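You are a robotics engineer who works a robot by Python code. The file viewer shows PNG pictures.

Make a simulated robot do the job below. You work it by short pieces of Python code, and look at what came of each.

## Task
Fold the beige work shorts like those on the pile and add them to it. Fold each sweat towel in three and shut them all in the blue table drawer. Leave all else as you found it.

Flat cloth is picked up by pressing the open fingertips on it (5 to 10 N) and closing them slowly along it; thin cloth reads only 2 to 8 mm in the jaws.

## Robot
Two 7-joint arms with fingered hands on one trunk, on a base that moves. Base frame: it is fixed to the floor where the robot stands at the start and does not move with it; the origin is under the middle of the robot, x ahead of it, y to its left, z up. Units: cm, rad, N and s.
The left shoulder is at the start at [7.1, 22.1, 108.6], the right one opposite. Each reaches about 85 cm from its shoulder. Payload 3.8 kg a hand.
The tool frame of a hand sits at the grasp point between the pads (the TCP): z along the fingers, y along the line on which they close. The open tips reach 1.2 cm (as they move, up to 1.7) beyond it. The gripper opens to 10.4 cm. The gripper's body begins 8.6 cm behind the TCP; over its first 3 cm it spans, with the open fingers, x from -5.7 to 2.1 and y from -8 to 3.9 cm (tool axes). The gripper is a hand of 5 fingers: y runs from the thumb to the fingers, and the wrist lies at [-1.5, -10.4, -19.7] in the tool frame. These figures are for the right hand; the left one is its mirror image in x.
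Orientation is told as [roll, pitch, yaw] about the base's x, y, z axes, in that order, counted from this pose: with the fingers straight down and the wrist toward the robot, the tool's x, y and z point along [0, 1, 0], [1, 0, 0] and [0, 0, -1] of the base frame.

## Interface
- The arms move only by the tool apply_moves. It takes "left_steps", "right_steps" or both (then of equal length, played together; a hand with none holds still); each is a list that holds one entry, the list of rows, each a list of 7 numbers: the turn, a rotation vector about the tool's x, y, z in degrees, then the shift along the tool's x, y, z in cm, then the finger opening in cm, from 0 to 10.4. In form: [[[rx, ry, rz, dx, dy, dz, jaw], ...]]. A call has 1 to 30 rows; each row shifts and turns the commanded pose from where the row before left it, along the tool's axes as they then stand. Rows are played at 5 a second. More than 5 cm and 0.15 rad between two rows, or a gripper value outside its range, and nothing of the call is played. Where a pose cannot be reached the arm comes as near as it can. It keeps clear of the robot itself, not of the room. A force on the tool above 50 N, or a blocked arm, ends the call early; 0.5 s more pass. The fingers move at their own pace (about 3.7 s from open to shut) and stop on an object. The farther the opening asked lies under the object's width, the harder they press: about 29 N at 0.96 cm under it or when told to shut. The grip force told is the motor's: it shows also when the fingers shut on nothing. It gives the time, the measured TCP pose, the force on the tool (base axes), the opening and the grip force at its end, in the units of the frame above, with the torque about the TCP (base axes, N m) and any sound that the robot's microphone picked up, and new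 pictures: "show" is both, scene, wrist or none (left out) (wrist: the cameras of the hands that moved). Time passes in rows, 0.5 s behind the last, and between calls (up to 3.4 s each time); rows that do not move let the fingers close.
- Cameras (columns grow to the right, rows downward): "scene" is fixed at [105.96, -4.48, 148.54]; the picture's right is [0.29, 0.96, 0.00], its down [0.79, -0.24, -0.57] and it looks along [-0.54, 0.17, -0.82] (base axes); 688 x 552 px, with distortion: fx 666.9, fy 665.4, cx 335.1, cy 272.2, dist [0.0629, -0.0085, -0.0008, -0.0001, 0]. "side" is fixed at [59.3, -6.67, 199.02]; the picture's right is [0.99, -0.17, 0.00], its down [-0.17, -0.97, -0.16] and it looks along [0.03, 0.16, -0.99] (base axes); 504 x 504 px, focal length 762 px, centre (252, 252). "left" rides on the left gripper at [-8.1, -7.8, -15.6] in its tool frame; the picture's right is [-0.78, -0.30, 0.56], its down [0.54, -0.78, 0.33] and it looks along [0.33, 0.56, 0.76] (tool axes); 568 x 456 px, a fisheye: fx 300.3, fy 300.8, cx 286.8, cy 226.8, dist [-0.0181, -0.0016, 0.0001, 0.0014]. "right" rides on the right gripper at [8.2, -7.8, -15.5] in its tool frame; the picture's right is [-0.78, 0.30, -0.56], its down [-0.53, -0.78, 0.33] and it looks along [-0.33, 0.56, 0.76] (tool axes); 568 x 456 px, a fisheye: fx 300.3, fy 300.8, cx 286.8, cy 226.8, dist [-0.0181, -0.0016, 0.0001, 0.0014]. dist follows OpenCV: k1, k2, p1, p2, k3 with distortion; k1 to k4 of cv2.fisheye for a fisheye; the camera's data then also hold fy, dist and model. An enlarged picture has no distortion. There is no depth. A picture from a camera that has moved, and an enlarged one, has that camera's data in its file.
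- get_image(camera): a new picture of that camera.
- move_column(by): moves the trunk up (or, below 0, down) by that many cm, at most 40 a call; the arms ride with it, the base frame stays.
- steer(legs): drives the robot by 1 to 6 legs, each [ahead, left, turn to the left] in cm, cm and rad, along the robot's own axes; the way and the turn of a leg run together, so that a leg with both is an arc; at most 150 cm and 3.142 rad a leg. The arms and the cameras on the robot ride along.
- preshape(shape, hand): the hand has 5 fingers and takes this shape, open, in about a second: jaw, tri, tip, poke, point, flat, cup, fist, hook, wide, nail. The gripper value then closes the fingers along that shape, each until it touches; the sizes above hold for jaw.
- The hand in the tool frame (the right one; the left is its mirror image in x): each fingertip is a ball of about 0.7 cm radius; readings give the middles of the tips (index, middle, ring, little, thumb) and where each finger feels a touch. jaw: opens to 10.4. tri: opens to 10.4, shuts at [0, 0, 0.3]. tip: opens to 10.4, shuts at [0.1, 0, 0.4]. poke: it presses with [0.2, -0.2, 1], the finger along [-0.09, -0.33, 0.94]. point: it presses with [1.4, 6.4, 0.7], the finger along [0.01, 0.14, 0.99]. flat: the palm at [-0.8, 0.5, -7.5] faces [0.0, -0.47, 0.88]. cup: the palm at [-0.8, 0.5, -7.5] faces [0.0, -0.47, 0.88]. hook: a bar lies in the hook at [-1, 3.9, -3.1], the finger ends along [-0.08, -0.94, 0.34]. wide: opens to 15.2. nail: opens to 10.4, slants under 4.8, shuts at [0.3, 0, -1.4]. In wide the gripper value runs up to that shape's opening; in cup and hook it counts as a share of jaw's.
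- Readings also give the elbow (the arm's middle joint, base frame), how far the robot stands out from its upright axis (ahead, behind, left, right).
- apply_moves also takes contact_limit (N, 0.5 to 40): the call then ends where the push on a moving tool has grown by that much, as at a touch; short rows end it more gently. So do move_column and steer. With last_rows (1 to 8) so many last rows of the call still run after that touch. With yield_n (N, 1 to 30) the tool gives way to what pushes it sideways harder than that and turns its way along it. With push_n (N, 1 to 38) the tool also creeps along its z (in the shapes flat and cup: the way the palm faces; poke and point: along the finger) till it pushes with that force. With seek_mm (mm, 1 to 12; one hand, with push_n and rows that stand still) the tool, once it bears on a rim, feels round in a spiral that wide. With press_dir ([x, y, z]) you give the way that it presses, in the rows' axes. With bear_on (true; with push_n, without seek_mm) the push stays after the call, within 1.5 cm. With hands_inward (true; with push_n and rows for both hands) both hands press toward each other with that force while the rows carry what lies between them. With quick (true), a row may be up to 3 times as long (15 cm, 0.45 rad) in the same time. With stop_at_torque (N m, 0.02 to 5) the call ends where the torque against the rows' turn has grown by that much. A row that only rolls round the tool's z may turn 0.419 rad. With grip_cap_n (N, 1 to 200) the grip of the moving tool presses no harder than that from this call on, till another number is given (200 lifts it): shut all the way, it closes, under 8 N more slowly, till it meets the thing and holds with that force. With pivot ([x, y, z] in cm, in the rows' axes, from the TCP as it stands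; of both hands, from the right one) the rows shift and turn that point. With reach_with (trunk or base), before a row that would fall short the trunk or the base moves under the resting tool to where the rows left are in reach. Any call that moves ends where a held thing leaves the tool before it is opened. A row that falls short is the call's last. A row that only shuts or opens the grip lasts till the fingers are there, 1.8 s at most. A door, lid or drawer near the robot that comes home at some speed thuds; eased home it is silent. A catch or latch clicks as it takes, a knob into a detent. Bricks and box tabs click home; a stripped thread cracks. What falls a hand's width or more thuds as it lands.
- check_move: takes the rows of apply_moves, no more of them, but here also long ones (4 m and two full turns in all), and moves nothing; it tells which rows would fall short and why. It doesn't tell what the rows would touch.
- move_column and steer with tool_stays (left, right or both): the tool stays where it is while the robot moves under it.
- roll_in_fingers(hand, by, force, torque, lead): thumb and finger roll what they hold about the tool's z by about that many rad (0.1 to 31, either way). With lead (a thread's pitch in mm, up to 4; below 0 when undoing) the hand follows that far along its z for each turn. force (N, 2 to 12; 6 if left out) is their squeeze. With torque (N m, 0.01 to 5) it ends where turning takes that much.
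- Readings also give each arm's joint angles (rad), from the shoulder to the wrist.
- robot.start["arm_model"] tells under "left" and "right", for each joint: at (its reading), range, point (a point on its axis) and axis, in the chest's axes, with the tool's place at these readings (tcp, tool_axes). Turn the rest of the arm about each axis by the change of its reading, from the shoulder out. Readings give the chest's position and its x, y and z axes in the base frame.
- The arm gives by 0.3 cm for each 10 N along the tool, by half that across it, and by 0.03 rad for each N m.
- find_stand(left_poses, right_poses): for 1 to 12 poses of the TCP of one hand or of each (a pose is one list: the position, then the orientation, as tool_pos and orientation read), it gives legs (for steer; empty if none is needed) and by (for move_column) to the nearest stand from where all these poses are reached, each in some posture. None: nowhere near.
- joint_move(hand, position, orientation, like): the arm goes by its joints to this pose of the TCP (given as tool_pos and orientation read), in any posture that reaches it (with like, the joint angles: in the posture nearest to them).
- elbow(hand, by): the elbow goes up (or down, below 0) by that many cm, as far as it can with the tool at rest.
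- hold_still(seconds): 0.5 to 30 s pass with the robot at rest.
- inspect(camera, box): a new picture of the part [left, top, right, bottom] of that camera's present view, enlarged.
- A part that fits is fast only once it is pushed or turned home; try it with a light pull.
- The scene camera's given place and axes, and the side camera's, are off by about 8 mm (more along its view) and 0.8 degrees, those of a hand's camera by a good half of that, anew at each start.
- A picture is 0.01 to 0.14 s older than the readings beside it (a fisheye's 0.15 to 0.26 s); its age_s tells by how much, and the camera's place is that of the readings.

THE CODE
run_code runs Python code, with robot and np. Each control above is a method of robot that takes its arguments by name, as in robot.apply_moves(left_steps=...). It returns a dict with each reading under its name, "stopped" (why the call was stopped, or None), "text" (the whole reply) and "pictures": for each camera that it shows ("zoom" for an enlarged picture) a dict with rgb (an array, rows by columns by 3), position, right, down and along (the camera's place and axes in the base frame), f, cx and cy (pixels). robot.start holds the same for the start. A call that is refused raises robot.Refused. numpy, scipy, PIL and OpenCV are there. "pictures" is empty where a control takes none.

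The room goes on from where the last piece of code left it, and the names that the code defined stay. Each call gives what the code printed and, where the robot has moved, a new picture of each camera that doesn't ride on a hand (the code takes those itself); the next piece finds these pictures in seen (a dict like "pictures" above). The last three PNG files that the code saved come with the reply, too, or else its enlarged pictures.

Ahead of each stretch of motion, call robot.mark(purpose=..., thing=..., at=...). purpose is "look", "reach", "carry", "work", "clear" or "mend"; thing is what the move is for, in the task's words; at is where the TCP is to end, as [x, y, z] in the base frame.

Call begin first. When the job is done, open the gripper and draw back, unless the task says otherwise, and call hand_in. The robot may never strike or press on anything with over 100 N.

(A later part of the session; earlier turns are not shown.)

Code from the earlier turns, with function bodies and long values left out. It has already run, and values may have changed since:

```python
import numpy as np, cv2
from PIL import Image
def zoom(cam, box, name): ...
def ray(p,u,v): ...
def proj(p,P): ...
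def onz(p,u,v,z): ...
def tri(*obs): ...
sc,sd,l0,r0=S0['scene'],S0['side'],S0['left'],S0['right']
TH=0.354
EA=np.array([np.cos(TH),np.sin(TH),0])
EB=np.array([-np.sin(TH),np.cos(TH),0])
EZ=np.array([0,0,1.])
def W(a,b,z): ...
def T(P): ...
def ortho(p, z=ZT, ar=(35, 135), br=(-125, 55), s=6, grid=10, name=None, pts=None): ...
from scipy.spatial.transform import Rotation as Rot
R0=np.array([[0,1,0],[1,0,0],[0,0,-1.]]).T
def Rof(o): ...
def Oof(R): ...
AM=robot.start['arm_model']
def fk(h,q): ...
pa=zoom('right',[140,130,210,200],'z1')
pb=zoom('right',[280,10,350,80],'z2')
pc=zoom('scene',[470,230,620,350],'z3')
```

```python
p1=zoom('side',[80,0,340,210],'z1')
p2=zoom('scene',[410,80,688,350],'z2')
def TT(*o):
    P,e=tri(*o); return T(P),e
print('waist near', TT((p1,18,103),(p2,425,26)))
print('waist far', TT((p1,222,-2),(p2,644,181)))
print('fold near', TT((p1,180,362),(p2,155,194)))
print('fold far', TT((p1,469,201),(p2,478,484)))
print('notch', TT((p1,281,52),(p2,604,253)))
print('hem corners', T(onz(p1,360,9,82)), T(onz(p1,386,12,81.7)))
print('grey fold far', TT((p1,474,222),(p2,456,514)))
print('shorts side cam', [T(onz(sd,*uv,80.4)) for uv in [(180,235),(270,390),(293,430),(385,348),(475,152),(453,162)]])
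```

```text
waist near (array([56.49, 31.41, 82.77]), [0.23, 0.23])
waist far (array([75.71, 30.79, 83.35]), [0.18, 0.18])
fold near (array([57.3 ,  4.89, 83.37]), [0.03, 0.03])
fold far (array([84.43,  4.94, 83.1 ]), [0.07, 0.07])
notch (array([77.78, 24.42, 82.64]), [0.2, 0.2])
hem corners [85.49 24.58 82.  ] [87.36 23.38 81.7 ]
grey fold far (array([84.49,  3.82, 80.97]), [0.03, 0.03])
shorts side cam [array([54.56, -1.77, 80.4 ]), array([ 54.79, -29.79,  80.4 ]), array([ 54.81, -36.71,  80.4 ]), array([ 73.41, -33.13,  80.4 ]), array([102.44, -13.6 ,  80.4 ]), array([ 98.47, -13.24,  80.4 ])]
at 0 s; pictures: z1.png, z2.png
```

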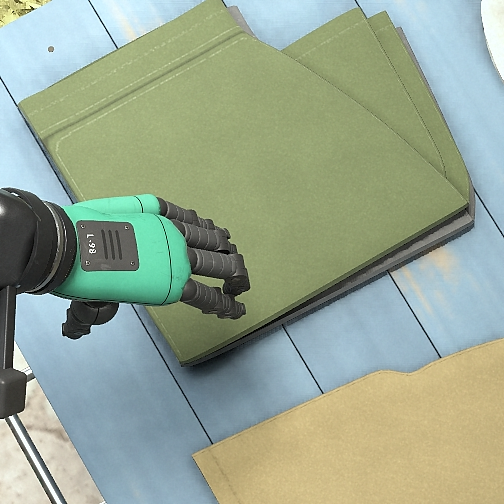

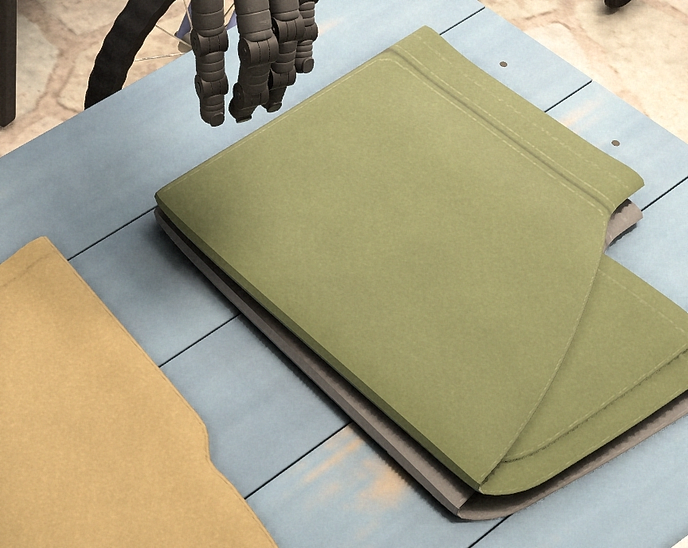

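```python
p1=zoom('side',[60,190,160,290],'z1')
p2=zoom('left',[385,320,505,440],'z2')
p3=zoom('right',[0,180,110,290],'z3')
```

```text
at 0 s; pictures: z1.png, z2.png, z3.png
```

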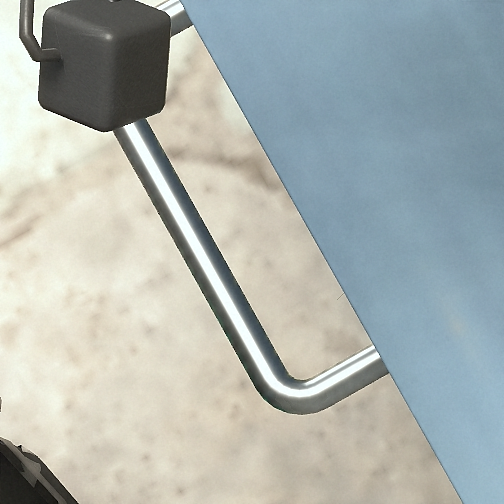

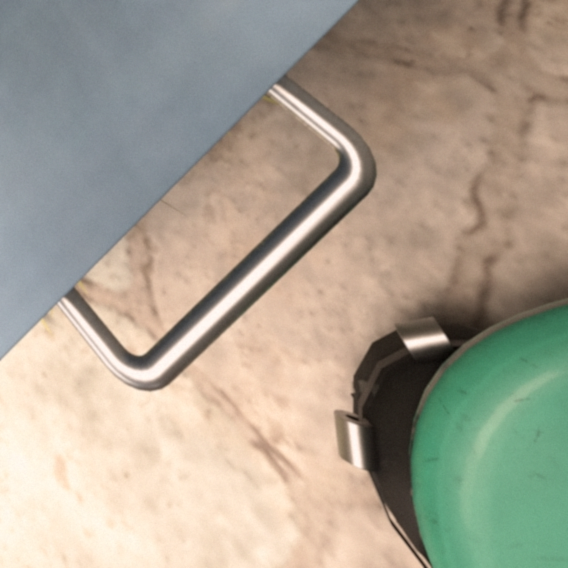

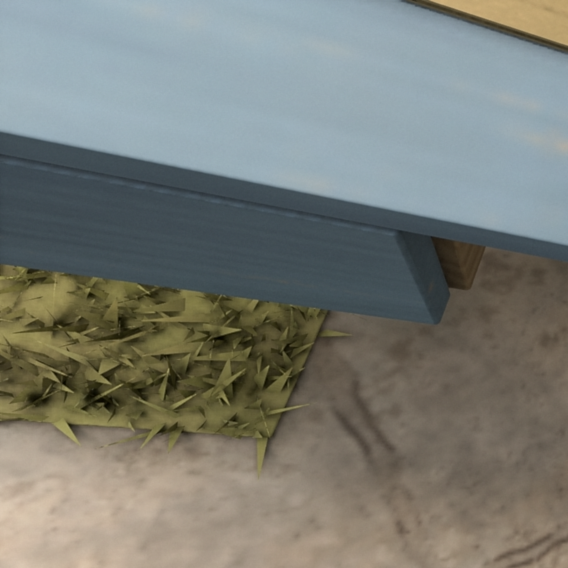

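```python
print('handle right bend', TT((p1,292,395),(p2,357,168)))
print('handle left bend', T(onz(p2,146,374,70)), 'right', T(onz(p2,357,168,70)))
def ona(p,u,v,a):
    o,d=ray(p,u,v); return T(o+d*(a-o@EA)/(d@EA))
for A in (46.8,47.2): print([ona(p3,*uv,A) for uv in [(0,131),(0,154),(397,232),(438,324),(0,264)]])
def ORI(yaw,pitch=0,roll=0):
    return Rot.from_euler('z',TH+np.radians(yaw)).as_matrix()@Rot.from_euler('y',-np.radians(pitch)).as_matrix()@Rot.from_euler('x',np.radians(roll)).as_matrix()@R0
from scipy.optimize import least_squares
def chest_at(a,b,phi,cz=109.43,cx=3.18,pit=0.2143):
    Rz=Rot.from_euler('z',TH+phi).as_matrix()
    return W(a,b,0)+Rz@np.array([cx,0,cz]), Rz@Rot.from_euler('y',pit).as_matrix()
def rv(ax,t):
    x,y,z=ax; K=np.array([[0,-z,y],[z,0,-x],[-y,x,0]]); return np.eye(3)+np.sin(t)*K+(1-np.cos(t))*K@K
_M={h:(np.array(AM[h]['point']),np.array(AM[h]['axis'])/np.linalg.norm(AM[h]['axis'],axis=1)[:,None],np.array(AM[h]['at']),np.array(AM[h]['tcp']),np.array(AM[h]['tool_axes']).T,np.array(AM[h]['range'])) for h in AM}
def fk(h,q):
    P,AX,at,tcp,TA,_=_M[h]; Rr=np.eye(3); t=np.zeros(3); pts=[];axs=[]
    for i in range(7):
        pts.append(Rr@P[i]+t); axs.append(Rr@AX[i]); Ri=rv(AX[i],q[i]-at[i])
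        t=t+Rr@(P[i]-Ri@P[i]); Rr=Rr@Ri
    return Rr@tcp+t, Rr@TA, np.array(pts), np.array(axs)
def ik(h,P,R,ch,q0=None,it=80):
    c,Rc=ch; p=Rc.T@(P-c); Rt=Rc.T@R; rng=_M[h][5]
    q=np.array(_M[h][2] if q0 is None else q0,float)
    for k in range(it):
        pp,RR,pts,axs=fk(h,q)
        e=np.r_[p-pp,25*Rot.from_matrix(Rt@RR.T).as_rotvec()]
        if np.linalg.norm(e)<0.03: break
        J=np.vstack([np.cross(axs,pp-pts).T,25*axs.T])
        e=e*min(1,8/np.linalg.norm(e))
        free=np.ones(7)
        for _ in range(2):
            Jf=J*free; dq=Jf.T@np.linalg.solve(Jf@Jf.T+4*np.eye(6),e)
            free*=~(((q+dq<rng[:,0]+.05)&(dq<0))|((q+dq>rng[:,1]-.05)&(dq>0)))
        q=np.clip(q+dq,rng[:,0]+.05,rng[:,1]-.05)
    pp,RR,pts,axs=fk(h,q)
    err=np.linalg.norm(np.r_[p-pp,25*Rot.from_matrix(Rt@RR.T).as_rotvec()])
    wp=pts@Rc.T+c
    return q,err,wp
def show(h,abz,o,ch,q0=None):
    q,err,wp=ik(h,W(*abz),ORI(*o),ch,q0)
    print(h,abz,o,'err %.2f'%err,q.round(2),'elbow',T(wp[3]).round(0),'wrist',T(wp[5]).round(0),'ext %.1f'%np.linalg.norm(wp[5]-wp[1]))
    return q
for st in [(20,-12,-0.45),(20,-15,-0.7)]:
    ch=chest_at(*st); print(st)
    for o in [(-90,0,0),(-90,0,20),(-60,0,0),(-60,0,15),(-45,0,0),(0,0,0)]: show('left',(98,-17,81),o,ch)
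    for o in [(90,0,0),(60,0,0),(-90,0,0),(-45,0,0)]: show('right',(57.5,-6,81),o,ch)
```

```text
handle right bend (array([42.38,  1.39, 66.44]), [0.03, 0.03])
handle left bend [42.58 14.44 70.  ] right [42.82  1.37 70.  ]
[array([ 46.8 , -11.1 ,  81.15]), array([ 46.8 , -10.46,  79.41]), array([ 46.8 , -18.71,  79.08]), array([ 46.8 , -18.87,  67.28]), array([46.8 , -6.  , 67.32])]
[array([ 47.2 , -10.55,  80.08]), array([47.2 , -9.88, 78.27]), array([ 47.2 , -18.47,  77.92]), array([ 47.2 , -18.63,  65.65]), array([47.2 , -5.25, 65.69])]
(20, -12, -0.45)
left (98, -17, 81) (-90, 0, 0) err 2.43 [ 1.45  0.41 -0.61  0.45  1.31 -1.35 -1.3 ] elbow [ 64.   2. 102.] wrist [ 96.  -6. 101.] ext 61.8
left (98, -17, 81) (-90, 0, 20) err 0.01 [ 1.24  0.57 -0.64  0.9   1.28 -1.13 -1.25] elbow [63.  8. 97.] wrist [ 93.  -7. 100.] ext 58.4
left (98, -17, 81) (-60, 0, 0) err 0.03 [ 1.31  0.49 -0.58  0.76  1.12 -1.17 -0.66] elbow [64.  5. 99.] wrist [ 94.  -7. 101.] ext 59.8
left (98, -17, 81) (-60, 0, 15) err 0.00 [ 1.18  0.58 -0.66  1.08  0.92 -1.07 -0.49] elbow [62.  8. 96.] wrist [ 90. -10. 100.] ext 56.2
left (98, -17, 81) (-45, 0, 0) err 0.00 [ 1.22  0.53 -0.58  0.95  0.94 -1.13 -0.26] elbow [63.  7. 97.] wrist [ 92.  -9. 101.] ext 57.8
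left (98, -17, 81) (0, 0, 0) err 0.00 [ 1.19  0.47 -0.67  1.1   0.38 -1.31  0.76] elbow [62.  5. 96.] wrist [ 88. -16. 101.] ext 56.0
right (57.5, -6, 81) (90, 0, 0) err 0.01 [ 1.16 -0.03 -1.25  1.63  1.27 -1.33 -0.55] elbow [ 40. -42.  92.] wrist [ 59. -16. 101.] ext 46.8
right (57.5, -6, 81) (60, 0, 0) err 0.00 [ 1.1   0.03 -1.3   1.84  0.87 -1.29  0.09] elbow [ 38. -43.  91.] wrist [ 54. -16. 101.] ext 42.3
right (57.5, -6, 81) (-90, 0, 0) err 9.56 [ 1.57 -0.18 -1.62  1.69  1.22 -1.96  2.93] elbow [ 45. -40. 103.] wrist [ 53.  -8. 102.] ext 45.7
right (57.5, -6, 81) (-45, 0, 0) err 1.80 [ 1.51 -0.34 -1.67  1.64  0.81 -1.96  2.22] elbow [ 45. -35. 101.] wrist [ 49.  -2. 101.] ext 46.6
(20, -15, -0.7)
left (98, -17, 81) (-90, 0, 0) err 0.01 [ 1.22  0.82 -0.42  0.67  1.4  -1.47 -1.28] elbow [ 67.   1. 100.] wrist [ 99.  -7. 101.] ext 60.5
left (98, -17, 81) (-90, 0, 20) err 0.00 [ 0.79  1.02 -0.3   1.25  1.44 -1.12 -1.18] elbow [64.  9. 97.] wrist [ 93.  -7. 100.] ext 53.8
left (98, -17, 81) (-60, 0, 0) err 0.01 [ 0.87  0.96 -0.29  1.16  1.27 -1.2  -0.56] elbow [65.  7. 96.] wrist [ 94.  -7. 101.] ext 55.2
left (98, -17, 81) (-60, 0, 15) err 0.00 [ 0.74  1.04 -0.32  1.41  1.07 -1.04 -0.42] elbow [63. 10. 96.] wrist [ 90. -10. 100.] ext 51.1
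left (98, -17, 81) (-45, 0, 0) err 0.00 [ 0.78  0.98 -0.27  1.3   1.1  -1.13 -0.18] elbow [64.  8. 96.] wrist [ 92.  -9. 101.] ext 53.0
left (98, -17, 81) (0, 0, 0) err 0.00 [ 0.8   0.92 -0.36  1.46  0.52 -1.36  0.82] elbow [64.  7. 95.] wrist [ 88. -16. 101.] ext 50.2
right (57.5, -6, 81) (90, 0, 0) err 1.10 [ 1.45 -0.31 -1.57  1.4   1.61 -1.05 -0.65] elbow [ 38. -44. 100.] wrist [ 58. -18. 100.] ext 51.2
right (57.5, -6, 81) (60, 0, 0) err 0.00 [ 1.13 -0.3  -1.42  1.58  0.93 -1.23 -0.02] elbow [ 35. -42.  93.] wrist [ 54. -16. 101.] ext 47.8
right (57.5, -6, 81) (-90, 0, 0) err 15.72 [ 1.31 -0.23 -1.59  1.79  0.86 -1.94  2.72] elbow [ 36. -45.  96.] wrist [ 48. -15. 101.] ext 43.5
right (57.5, -6, 81) (-45, 0, 0) err 11.38 [ 0.58 -0.22 -1.5   1.91 -0.3  -1.96  1.45] elbow [ 25. -36.  83.] wrist [ 41. -12.  97.] ext 40.7
at 0 s; pictures: none, as the robot has not moved
```

```python
from scipy.interpolate import PchipInterpolator
S=dict(robot.start); JAW={'left':10.4,'right':10.4}; PICS=[]
def upd(r):
    for k,v in r.items():
        if k not in('pictures',): S[k]=v
    return r
def cur(h): return np.array(S[h+'_tool_pos'],float), Rof(S[h+'_orientation'])
def ypr(R):
    o=Oof(R); return np.array([(np.degrees(o[2]-TH)+180)%360-180,-np.degrees(o[1]),np.degrees(o[0])]).round(1)
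def base():
    x,y,hd=S['robot x, y, heading']; t=T([x,y,0]); return t[0],t[1],hd-TH
def chest_now(): return np.array(S['chest position'],float), np.array(S['chest axes']).T
def st():
    print('t',S['time_s'],'stopped',S.get('stopped'),'base',np.round(base(),2),'chest',T(S['chest position']),'travel',S['trunk travel left (down, up)'])
    for h in('left','right'):
        p,R=cur(h); print(' ',h,T(p),ypr(R),'gap',S[h+'_finger_gap'],'gf',S[h+'_finger_force'],'F',T(S[h+'_ft_force']),'elb',T(S[h+'_elbow']).round(0),'q',np.round(S[h+'_joint angles'],2))
def mkpath(wps,v=4.0,w=0.125,start=None,minrows=1):
    # wps: {hand:[(abz,(yaw,pitch,roll) or R,jaw),...]} equal lengths
    K={}
    for h,l in wps.items():
        p,R=cur(h) if start is None else start[h]
        P=[p];Q=[Rot.from_matrix(R).as_quat()];J=[JAW[h]]
        for abz,o,j in l:
            P.append(W(*abz) if abz is not None else P[-1])
            q=Q[-1] if o is None else Rot.from_matrix(o if np.ndim(o)==2 else ORI(*o)).as_quat()
            Q.append(q if q@Q[-1]>0 else -q); J.append(J[-1] if j is None else j)
        K[h]=(np.array(P),np.array(Q),np.array(J,float))
    m=len(next(iter(wps.values()))); vs=np.broadcast_to(v,(m,))
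    dur=np.full(m,0.3)
    for P,Q,J in K.values():
        d=np.linalg.norm(np.diff(P,axis=0),axis=1)/vs
        an=2*np.arccos(np.clip(np.sum(Q[1:]*Q[:-1],1),-1,1))/w
        dur=np.maximum(dur,np.maximum(d,an))
    s=np.r_[0,np.cumsum(dur)]; n=max(minrows,int(np.ceil(s[-1])))
    while True:
        u=np.linspace(0,s[-1],n+1); out={}; ok=True
        for h,(P,Q,J) in K.items():
            PT=P@np.array([EA,EB,EZ]).T
            p=PchipInterpolator(s,PT)(u)@np.array([EA,EB,EZ]); q=PchipInterpolator(s,Q)(u); j=np.interp(u,s,J)
            R=Rot.from_quat(q/np.linalg.norm(q,axis=1)[:,None]).as_matrix()
            rows=[list(np.degrees(Rot.from_matrix(R[i].T@R[i+1]).as_rotvec()))+list(R[i].T@(p[i+1]-p[i]))+[j[i+1]] for i in range(n)]
            rows=np.array(rows)
            if np.linalg.norm(rows[:,3:6],axis=1).max()>4.9 or np.linalg.norm(rows[:,:3],axis=1).max()>8.45: ok=False
            out[h]=(rows,p,R)
        if ok: return out
        n+=1
def chk(path):
    n=len(next(iter(path.values()))[0])
    kw={}
    for h,(rows,p,R) in path.items():
        if n>30:
            idx=np.linspace(0,n,31).round().astype(int)
            rows=np.array([list(np.degrees(Rot.from_matrix(R[i].T@R[k]).as_rotvec()))+list(R[i].T@(p[k]-p[i]))+[rows[k-1,6]] for i,k in zip(idx[:-1],idx[1:])])
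        kw[h+'_steps']=[rows.round(4).tolist()]
    return n,robot.check_move(**kw)['text']
def play(path,show=None,**kw):
    n=len(next(iter(path.values()))[0]); k=int(np.ceil(n/30)); ed=np.linspace(0,n,k+1).round().astype(int)
    for i,j in zip(ed[:-1],ed[1:]):
        a={h+'_steps':[path[h][0][i:j].round(4).tolist()] for h in path}
        r=upd(robot.apply_moves(**a,**kw))
        for h in path: JAW[h]=float(path[h][0][j-1,6])
        if r['stopped']: print('STOPPED',r['stopped']); break
    return r
def go(v=4.0,w=0.125,minrows=1,left=None,right=None,**kw):
    wps={h:l for h,l in(('left',left),('right',right)) if l}
    return play(mkpath(wps,v,w,minrows=minrows),**kw)
def leg_to(a,b,phi):
    x,y,hd=S['robot x, y, heading']; d=W(a,b,0)[:2]-[x,y]; dth=TH+phi-hd
    c,s=np.cos(hd),np.sin(hd); dl=np.array([c*d[0]+s*d[1],-s*d[0]+c*d[1]])
    if abs(dth)>1e-4:
        V=np.array([[np.sin(dth),-(1-np.cos(dth))],[1-np.cos(dth),np.sin(dth)]])/dth; dl=np.linalg.solve(V,dl)
    return [float(dl[0]),float(dl[1]),float(dth)]
def pic(cam,name=None,up=2):
    p=robot.get_image(camera=cam)['pictures'][cam]; PICS.append((cam,S['time_s'],p))
    if name: Image.fromarray(p['rgb']).resize((p['rgb'].shape[1]*up,p['rgb'].shape[0]*up),Image.BICUBIC).save(name+'.png')
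    return p
for stn in [(20.5,-13,-0.55),(20.5,-15,-0.6)]:
    ch=chest_at(*stn); print(stn)
    for o in [(-90,0,0),(-80,0,0),(-80,0,8)]: show('left',(97.5,-17,81.5),o,ch)
    for o in [(90,0,0),(80,0,0)]: show('right',(57.5,-6,81.5),o,ch)
for stn in [(20.5,-40,-0.55),(20.5,-45,-0.55)]:
    ch=chest_at(*stn); print(stn)
    for o in [(-80,0,0),(-70,-20,10),(-70,-30,15)]: show('left',(97.5,-51,83),o,ch)
    for o in [(85,30,0),(85,45,0)]: show('right',(57.5,-62,84),o,ch)
print(leg_to(20.5,-14,-0.58))
```

```text
(20.5, -13, -0.55)
left (97.5, -17, 81.5) (-90, 0, 0) err 0.02 [ 1.46  0.52 -0.56  0.39  1.32 -1.43 -1.35] elbow [ 67.   0. 103.] wrist [ 99.  -7. 101.] ext 62.0
left (97.5, -17, 81.5) (-80, 0, 0) err 0.01 [ 1.29  0.62 -0.52  0.72  1.3  -1.36 -1.05] elbow [66.  4. 99.] wrist [ 97.  -6. 101.] ext 60.1
left (97.5, -17, 81.5) (-80, 0, 8) err 0.02 [ 1.16  0.7  -0.51  0.98  1.27 -1.26 -0.97] elbow [65.  7. 97.] wrist [ 94.  -7. 101.] ext 57.5
right (57.5, -6, 81.5) (90, 0, 0) err 0.00 [ 1.18 -0.17 -1.3   1.55  1.28 -1.33 -0.58] elbow [ 39. -41.  93.] wrist [ 59. -16. 101.] ext 48.6
right (57.5, -6, 81.5) (80, 0, 0) err 0.02 [ 1.16 -0.13 -1.31  1.63  1.17 -1.29 -0.37] elbow [ 39. -42.  92.] wrist [ 57. -17. 101.] ext 46.8
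(20.5, -15, -0.6)
left (97.5, -17, 81.5) (-90, 0, 0) err 0.01 [ 1.32  0.68 -0.5   0.61  1.36 -1.47 -1.28] elbow [ 67.   1. 100.] wrist [ 99.  -7. 101.] ext 60.9
left (97.5, -17, 81.5) (-80, 0, 0) err 0.01 [ 1.19  0.75 -0.45  0.84  1.35 -1.38 -1.03] elbow [66.  4. 98.] wrist [ 97.  -6. 101.] ext 59.1
left (97.5, -17, 81.5) (-80, 0, 8) err 0.01 [ 1.06  0.82 -0.44  1.07  1.32 -1.27 -0.97] elbow [65.  6. 97.] wrist [ 94.  -7. 101.] ext 56.4
right (57.5, -6, 81.5) (90, 0, 0) err 0.02 [ 1.18 -0.27 -1.33  1.46  1.28 -1.32 -0.6 ] elbow [ 39. -41.  94.] wrist [ 59. -16. 101.] ext 50.2
right (57.5, -6, 81.5) (80, 0, 0) err 0.00 [ 1.16 -0.24 -1.34  1.55  1.17 -1.28 -0.39] elbow [ 38. -42.  93.] wrist [ 57. -17. 101.] ext 48.6
(20.5, -40, -0.55)
left (97.5, -51, 83) (-80, 0, 0) err 0.01 [ 1.44  0.46 -0.58  0.53  1.24 -1.31 -1.02] elbow [ 66. -29. 102.] wrist [ 97. -40. 103.] ext 61.4
left (97.5, -51, 83) (-70, -20, 10) err 0.03 [ 1.53  0.35 -0.78  0.52  0.91 -1.35 -0.73] elbow [ 66. -33. 104.] wrist [ 95. -49. 105.] ext 61.5
left (97.5, -51, 83) (-70, -30, 15) err 0.48 [ 1.66  0.17 -0.88  0.19  0.82 -1.32 -0.83] elbow [ 64. -38. 107.] wrist [ 94. -53. 105.] ext 62.3
right (57.5, -62, 84) (85, 30, 0) err 0.00 [ 0.93  0.49 -0.75  1.58  1.95 -1.48 -1.26] elbow [ 25. -83.  90.] wrist [ 57. -81.  96.] ext 47.9
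right (57.5, -62, 84) (85, 45, 0) err 0.01 [ 0.84  0.45 -0.68  1.45  2.13 -1.51 -1.41] elbow [ 24. -81.  88.] wrist [ 57. -83.  91.] ext 50.4
(20.5, -45, -0.55)
left (97.5, -51, 83) (-80, 0, 0) err 0.01 [ 1.34  0.59 -0.54  0.7   1.28 -1.36 -1.02] elbow [ 66. -30. 100.] wrist [ 97. -40. 103.] ext 60.3
left (97.5, -51, 83) (-70, -20, 10) err 0.02 [ 1.42  0.52 -0.73  0.77  0.94 -1.42 -0.71] elbow [ 66. -32. 101.] wrist [ 95. -49. 105.] ext 59.7
left (97.5, -51, 83) (-70, -30, 15) err 0.02 [ 1.51  0.42 -0.85  0.62  0.83 -1.46 -0.74] elbow [ 66. -36. 103.] wrist [ 94. -53. 105.] ext 60.8
right (57.5, -62, 84) (85, 30, 0) err 0.00 [ 0.91  0.45 -0.81  1.66  1.89 -1.38 -1.19] elbow [ 26. -87.  89.] wrist [ 57. -81.  96.] ext 46.2
right (57.5, -62, 84) (85, 45, 0) err 0.01 [ 0.81  0.42 -0.74  1.55  2.09 -1.4  -1.37] elbow [ 24. -85.  87.] wrist [ 57. -83.  91.] ext 48.5
[24.85302771749913, -3.8215227294544207, -0.22599999999999998]
at 0 s; pictures: none, as the robot has not moved
```

```python
robot.mark(purpose='reach',thing='beige work shorts',at=W(97.5,-17,81.5).round(1).tolist())
r=upd(robot.steer(legs=[leg_to(20.2,-14,-0.58)])); print(r['text']); st()
l1=pic('left','left'); r1=pic('right','right')
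```

```text
time_s: 2.7
left_tool_pos: [79.76, 6.92, 95.57]
left_orientation: [-0.002, 0.0, -0.214]
left_ft_force: [0.1, -0.1, -0.5]
left_ft_torque: [0.0, -0.01, -0.01]
left_finger_gap: 10.37
left_finger_force: 0.1
left_shape: jaw
left_fingertips: [[-0.59, 5.8, 0.31], [1.12, 5.89, 0.33], [2.73, 6.01, -0.01], [4.31, 5.72, -1.9], [0.02, -5.91, 0.18]]
left_joint angles: [0.925, 0.939, -0.347, 2.131, 0.901, -1.707, 0.658]
left_elbow: [54.01, 32.6, 96.7]
right_tool_pos: [68.9, -36.27, 92.75]
right_orientation: [0.003, -0.007, -0.232]
right_ft_force: [-0.1, -0.2, 0.0]
right_ft_torque: [0.03, -0.03, 0.01]
right_finger_gap: 10.37
right_finger_force: 0.0
right_shape: jaw
right_fingertips: [[0.57, 5.82, 0.2], [-1.08, 5.86, 0.38], [-2.73, 5.92, 0.06], [-4.28, 5.75, -1.9], [-0.04, -5.9, 0.2]]
right_joint angles: [1.019, 0.881, -0.6, 2.203, 0.805, -1.698, 0.859]
right_elbow: [36.4, -54.29, 96.59]
trunk travel left (down, up): [-17.1, 28.6]
robot x, y, heading: [23.33, -6.74, -0.222]
stands out: [59.0, 37.0, 53.0, 51.0]
chest position: [26.56, -7.32, 109.43]
chest axes: [[0.9529, -0.2178, -0.2112], [0.2227, 0.9749, -0.0003], [0.206, -0.0468, 0.9774]]
t 2.7 stopped None base [ 19.55 -14.41  -0.58] chest [ 22.38 -16.07 109.43] travel [-17.1, 28.6]
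  left [ 77.21 -21.16  95.57] [-32.5  -0.   -0.1] gap 10.37 gf 0.1 F [ 0.06 -0.13 -0.5 ] elb [62. 12. 97.] q [ 0.92  0.94 -0.35  2.13  0.9  -1.71  0.66]
  right [ 52.05 -57.91  92.75] [-33.6   0.4   0.2] gap 10.37 gf 0.0 F [-0.16 -0.15  0.  ] elb [ 15. -64.  97.] q [ 1.02  0.88 -0.6   2.2   0.8  -1.7   0.86]
at 3 s; pictures: scene, side, left.png, right.png
```

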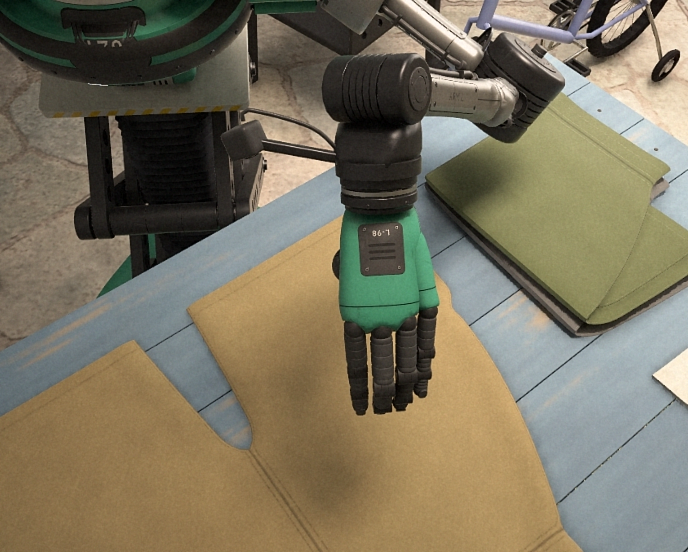

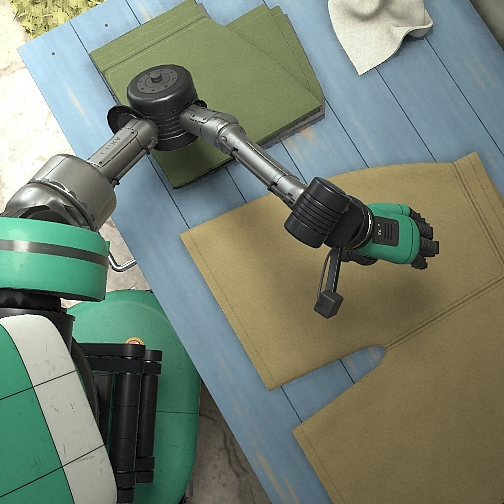

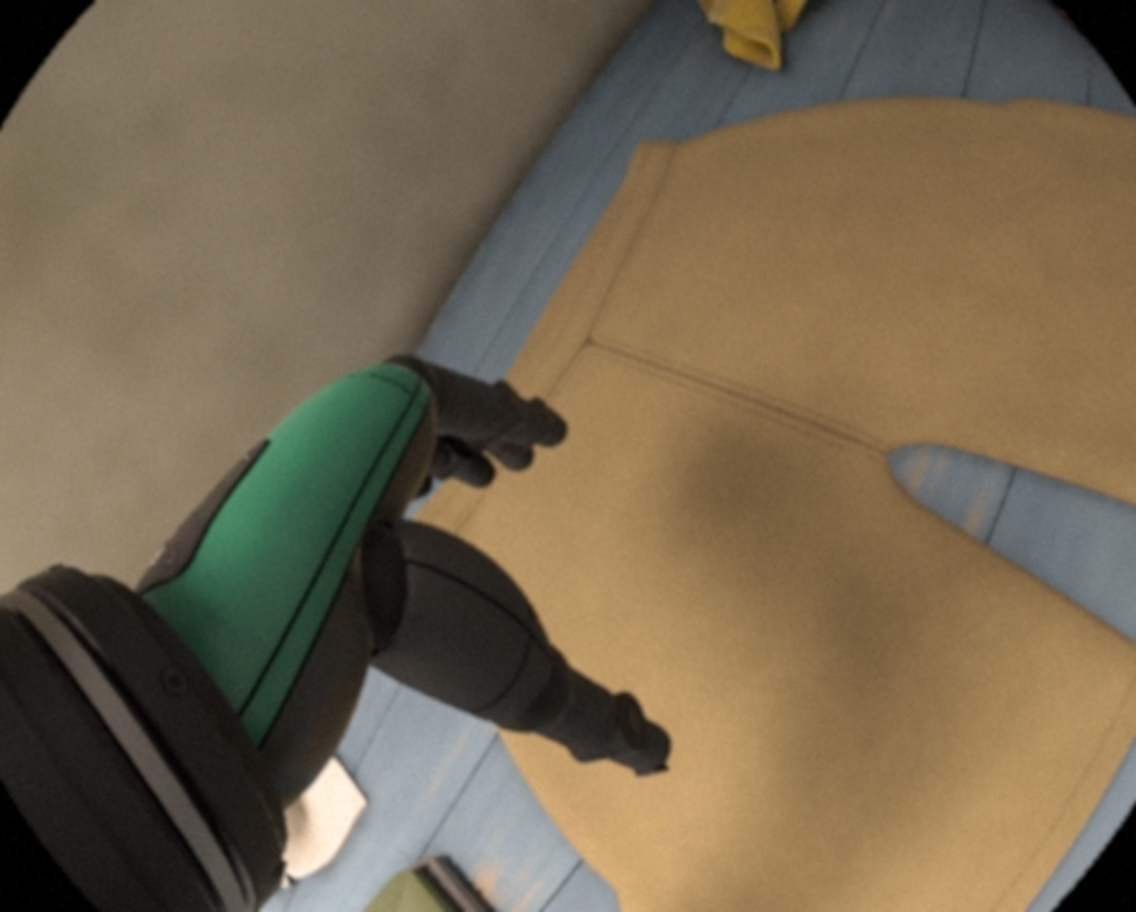

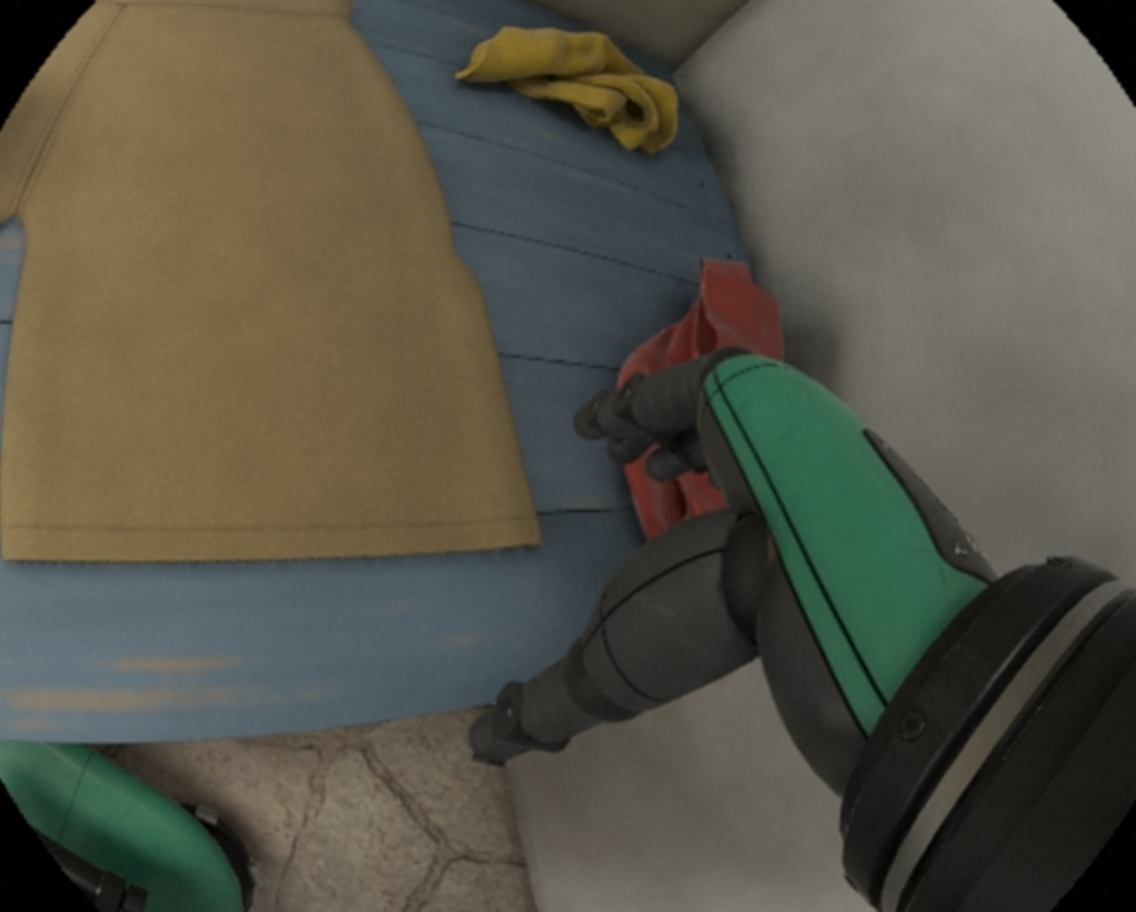

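```python
ortho(l1,80.5,name='o1'); ortho(r1,80.5,name='o2')
ry1=zoom('right',[215,0,355,100],'z1')
sd1=seen['side']; sc1=seen['scene']
for cam,p in (('side',sd1),('scene',sc1)):
    P,R=cur('left'); print(cam,[proj(p,P+R@np.array(t)).round(0) for t in S['left_fingertips']])
path=mkpath({'left':[((93,-17.5,91),(-72,0,0),7),((98.3,-16.8,84),(-85,0,0),5.5)],
             'right':[((55,-22,92),(55,0,0),7),((57.5,-5.9,84),(88,0,0),5.5)]},v=4.5)
print(chk(path))
```

```text
side [array([424., 260.]), array([424., 248.]), array([426., 236.]), array([427., 222.]), array([339., 252.])]
scene [array([371., 408.]), array([391., 408.]), array([411., 406.]), array([432., 392.]), array([363., 291.])]
(17, 'every row is in reach\nleft fingertips at the last pose, as now bent (base frame): [[100.0, 12.8, 83.7], [101.6, 13.4, 83.6], [103.1, 14.0, 84.0], [104.4, 15.0, 85.9], [95.6, 23.6, 83.8]]\nright fingertips at the last pose, as now bent (base frame): [[53.6, 19.7, 83.8], [55.2, 20.3, 83.7], [56.8, 20.9, 84.1], [58.3, 21.1, 86.0], [57.9, 8.8, 83.9]]')
at 3 s; pictures: scene, side, o1.png, o2.png, z1.png
```

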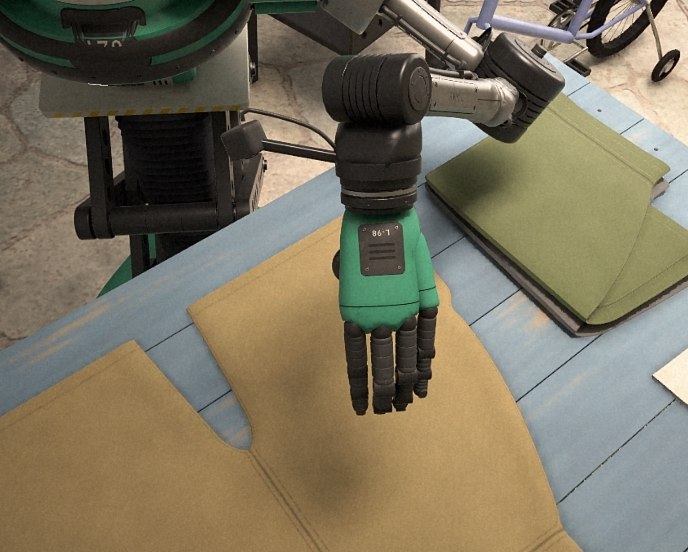

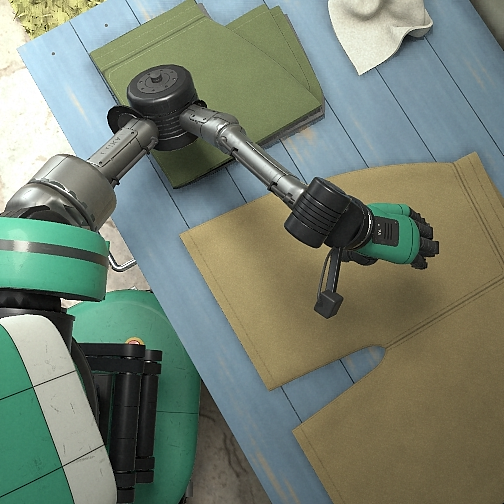

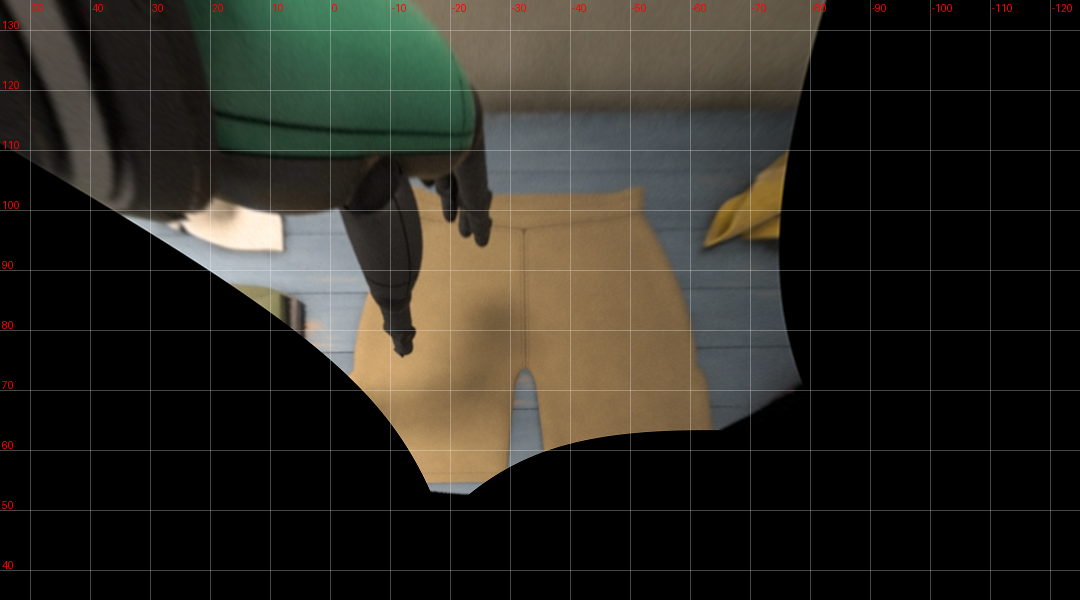

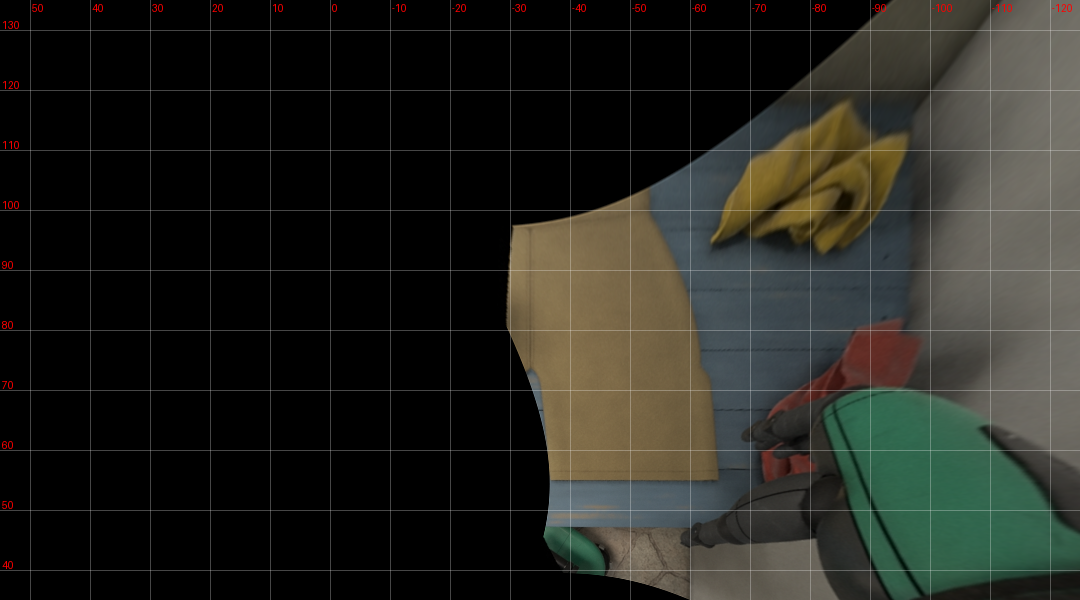

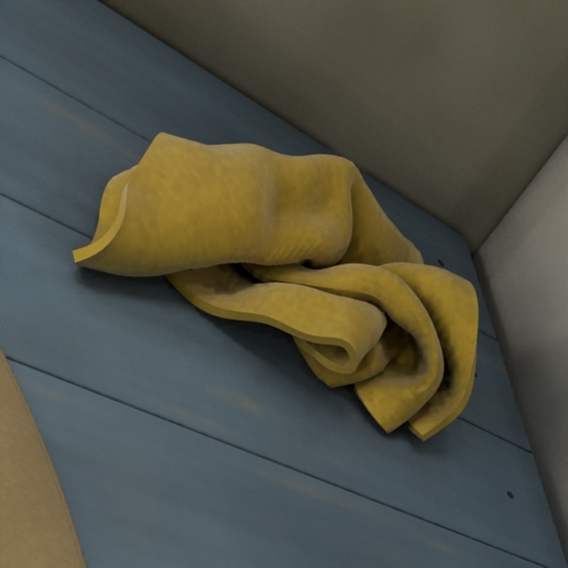

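```python
robot.mark(purpose='reach',thing='beige work shorts',at=W(98.0,-17.2,81.5).round(1).tolist())
path=mkpath({'left':[((93,-17.5,91),(-72,0,0),7),((98.0,-17.2,83.6),(-85,0,0),5.5)],
             'right':[((55,-22,92),(55,0,0),7),((57.5,-5.9,83.6),(88,0,0),5.5)]},v=4.5)
r=play(path); st(); print(S['left_fingertips'],S['right_fingertips'])
l2=pic('left','left'); r2=pic('right','right')
```

```text
t 7.1 stopped None base [ 19.57 -14.43  -0.58] chest [ 22.53 -16.18 109.47] travel [-17.1, 28.6]
  left [ 98.11 -17.24  83.56] [-85.   -0.   -0.1] gap 5.56 gf 0.0 F [ 0.25 -0.2  -0.5 ] elb [ 67.  -0. 102.] q [ 1.42  0.6  -0.46  0.51  1.25 -1.46 -1.23]
  right [57.56 -5.99 83.63] [87.9 -0.1 -0.1] gap 5.56 gf 0.0 F [ 0.16  0.15 -0.1 ] elb [ 40. -44.  99.] q [ 1.42 -0.21 -1.44  1.49  1.49 -1.16 -0.5 ]
[[-0.59, 3.49, 0.39], [1.05, 3.48, 0.37], [2.69, 3.62, -0.02], [4.3, 3.72, -1.19], [0.01, -3.71, 0.29]] [[0.6, 3.54, 0.42], [-1.13, 3.5, 0.43], [-2.69, 3.57, 0.01], [-4.23, 3.72, -1.21], [-0.05, -3.61, 0.32]]
at 7 s; pictures: scene, side, left.png, right.png
```

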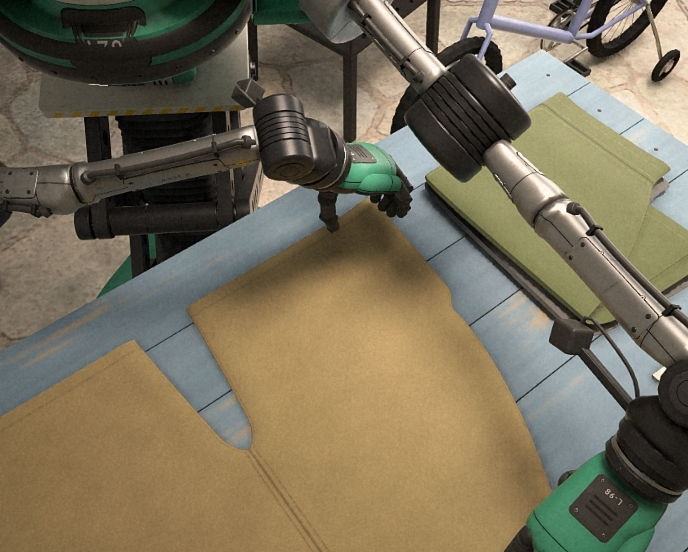

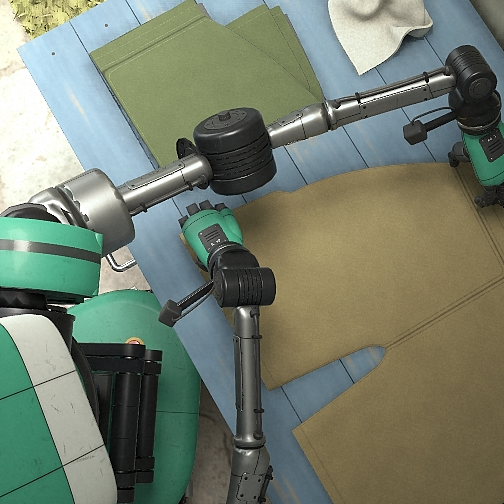

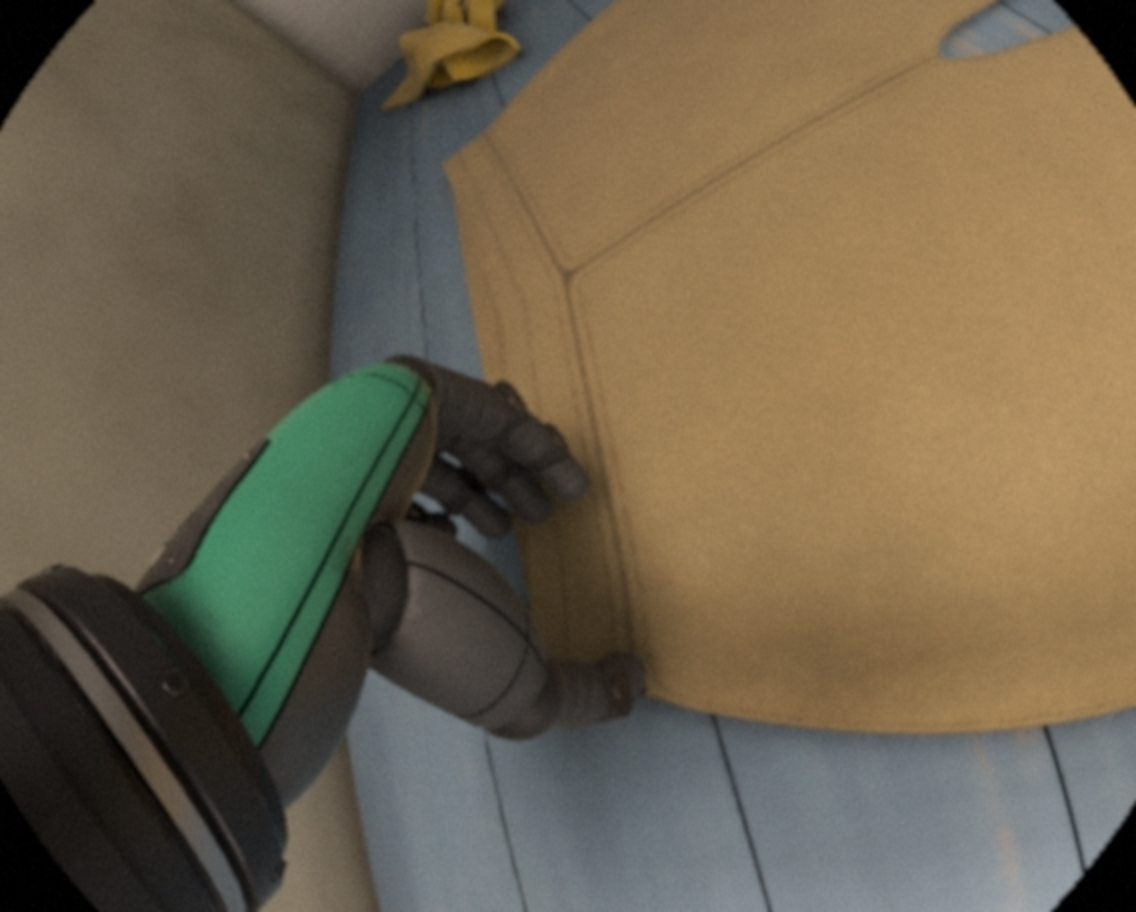

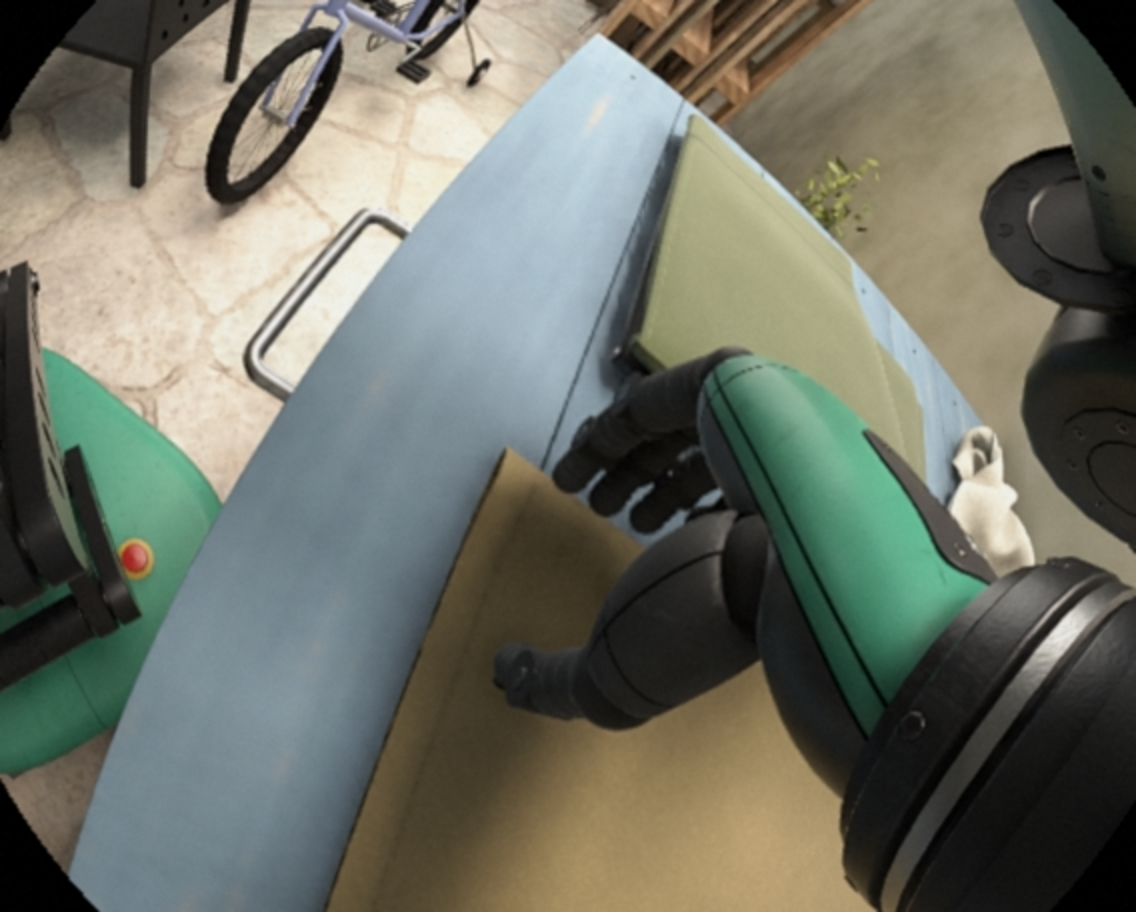

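```python
def tips(h):
    P,R=cur(h); return [T(P+R@np.array(t)) for t in S[h+'_fingertips']]
ortho(l2,80.5,ar=(88,108),br=(-30,-5),s=25,grid=5,name='o1',pts=tips('left'))
ortho(r2,80.5,ar=(48,68),br=(-15,8),s=25,grid=5,name='o2',pts=tips('right'))
for h,p in(('left',l2),('right',r2)): print([ (2*proj(p,W(*t))).round(0) for t in tips(h)])
print('handle', TT((r2,128,178),(p1,292,395)), TT((r2,183,107),(p2,146,374)))
```

```text
[array([566., 471.]), array([530., 495.]), array([490., 511.]), array([437., 522.]), array([618., 672.])]
[array([586., 467.]), array([623., 493.]), array([662., 510.]), array([715., 519.]), array([536., 667.])]
handle (array([43.16,  0.57, 71.11]), [0.46, 0.46]) (array([42.76, 14.65, 69.46]), [0.24, 0.24])
at 7 s; pictures: o1.png, o2.png
```

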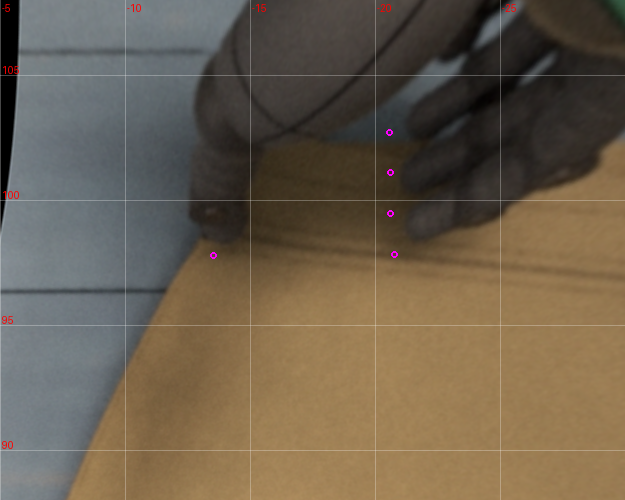

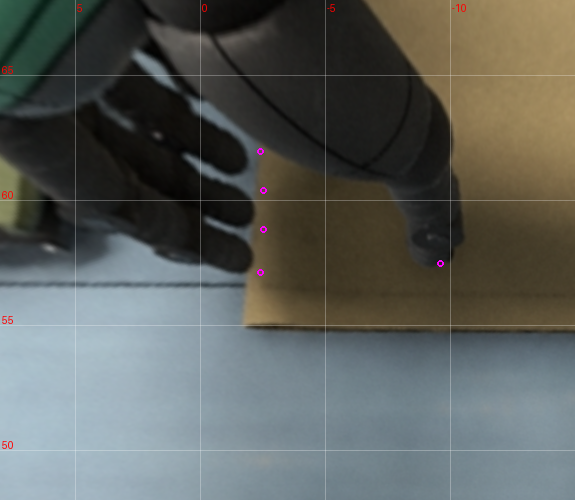

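```python
robot.mark(purpose='reach',thing='beige work shorts',at=W(98.0,-17.2,81.3).round(1).tolist())
def still(n,j): return [[0,0,0,0,0,0,float(j)] for _ in range(n)]
rl=[[0,0,0,0,0,0.6,5.5],[0,0,0,0,0,0.4,5.5]]+still(5,5.5)
rr=[[0,0,0,0,-0.4,0.6,5.5],[0,0,0,0,0,0.4,5.5]]+still(5,5.5)
r=upd(robot.apply_moves(left_steps=[rl],right_steps=[rr],push_n=7)); st()
print([l for l in r['text'].split('\n') if 'touch' in l or 'push' in l or 'mean' in l])
```

```text
t 9.0 stopped None base [ 19.56 -14.43  -0.58] chest [ 22.34 -16.15 109.46] travel [-17.1, 28.6]
  left [ 98.09 -17.37  81.29] [-85.    0.5   0.1] gap 5.51 gf 0.1 F [-0.87  0.53  6.7 ] elb [ 66.  -1. 102.] q [ 1.41  0.58 -0.45  0.44  1.25 -1.41 -1.29]
  right [57.53 -6.35 81.54] [87.8 -0.  -0.4] gap 5.54 gf 0.2 F [ 0.99 -0.79  7.2 ] elb [ 40. -44.  98.] q [ 1.39 -0.2  -1.47  1.48  1.47 -1.13 -0.53]
['left_mean force: [-0.13, 0.07, 3.32]', 'right_mean force: [0.62, -0.24, 4.62]']
at 9 s; pictures: scene, side
```

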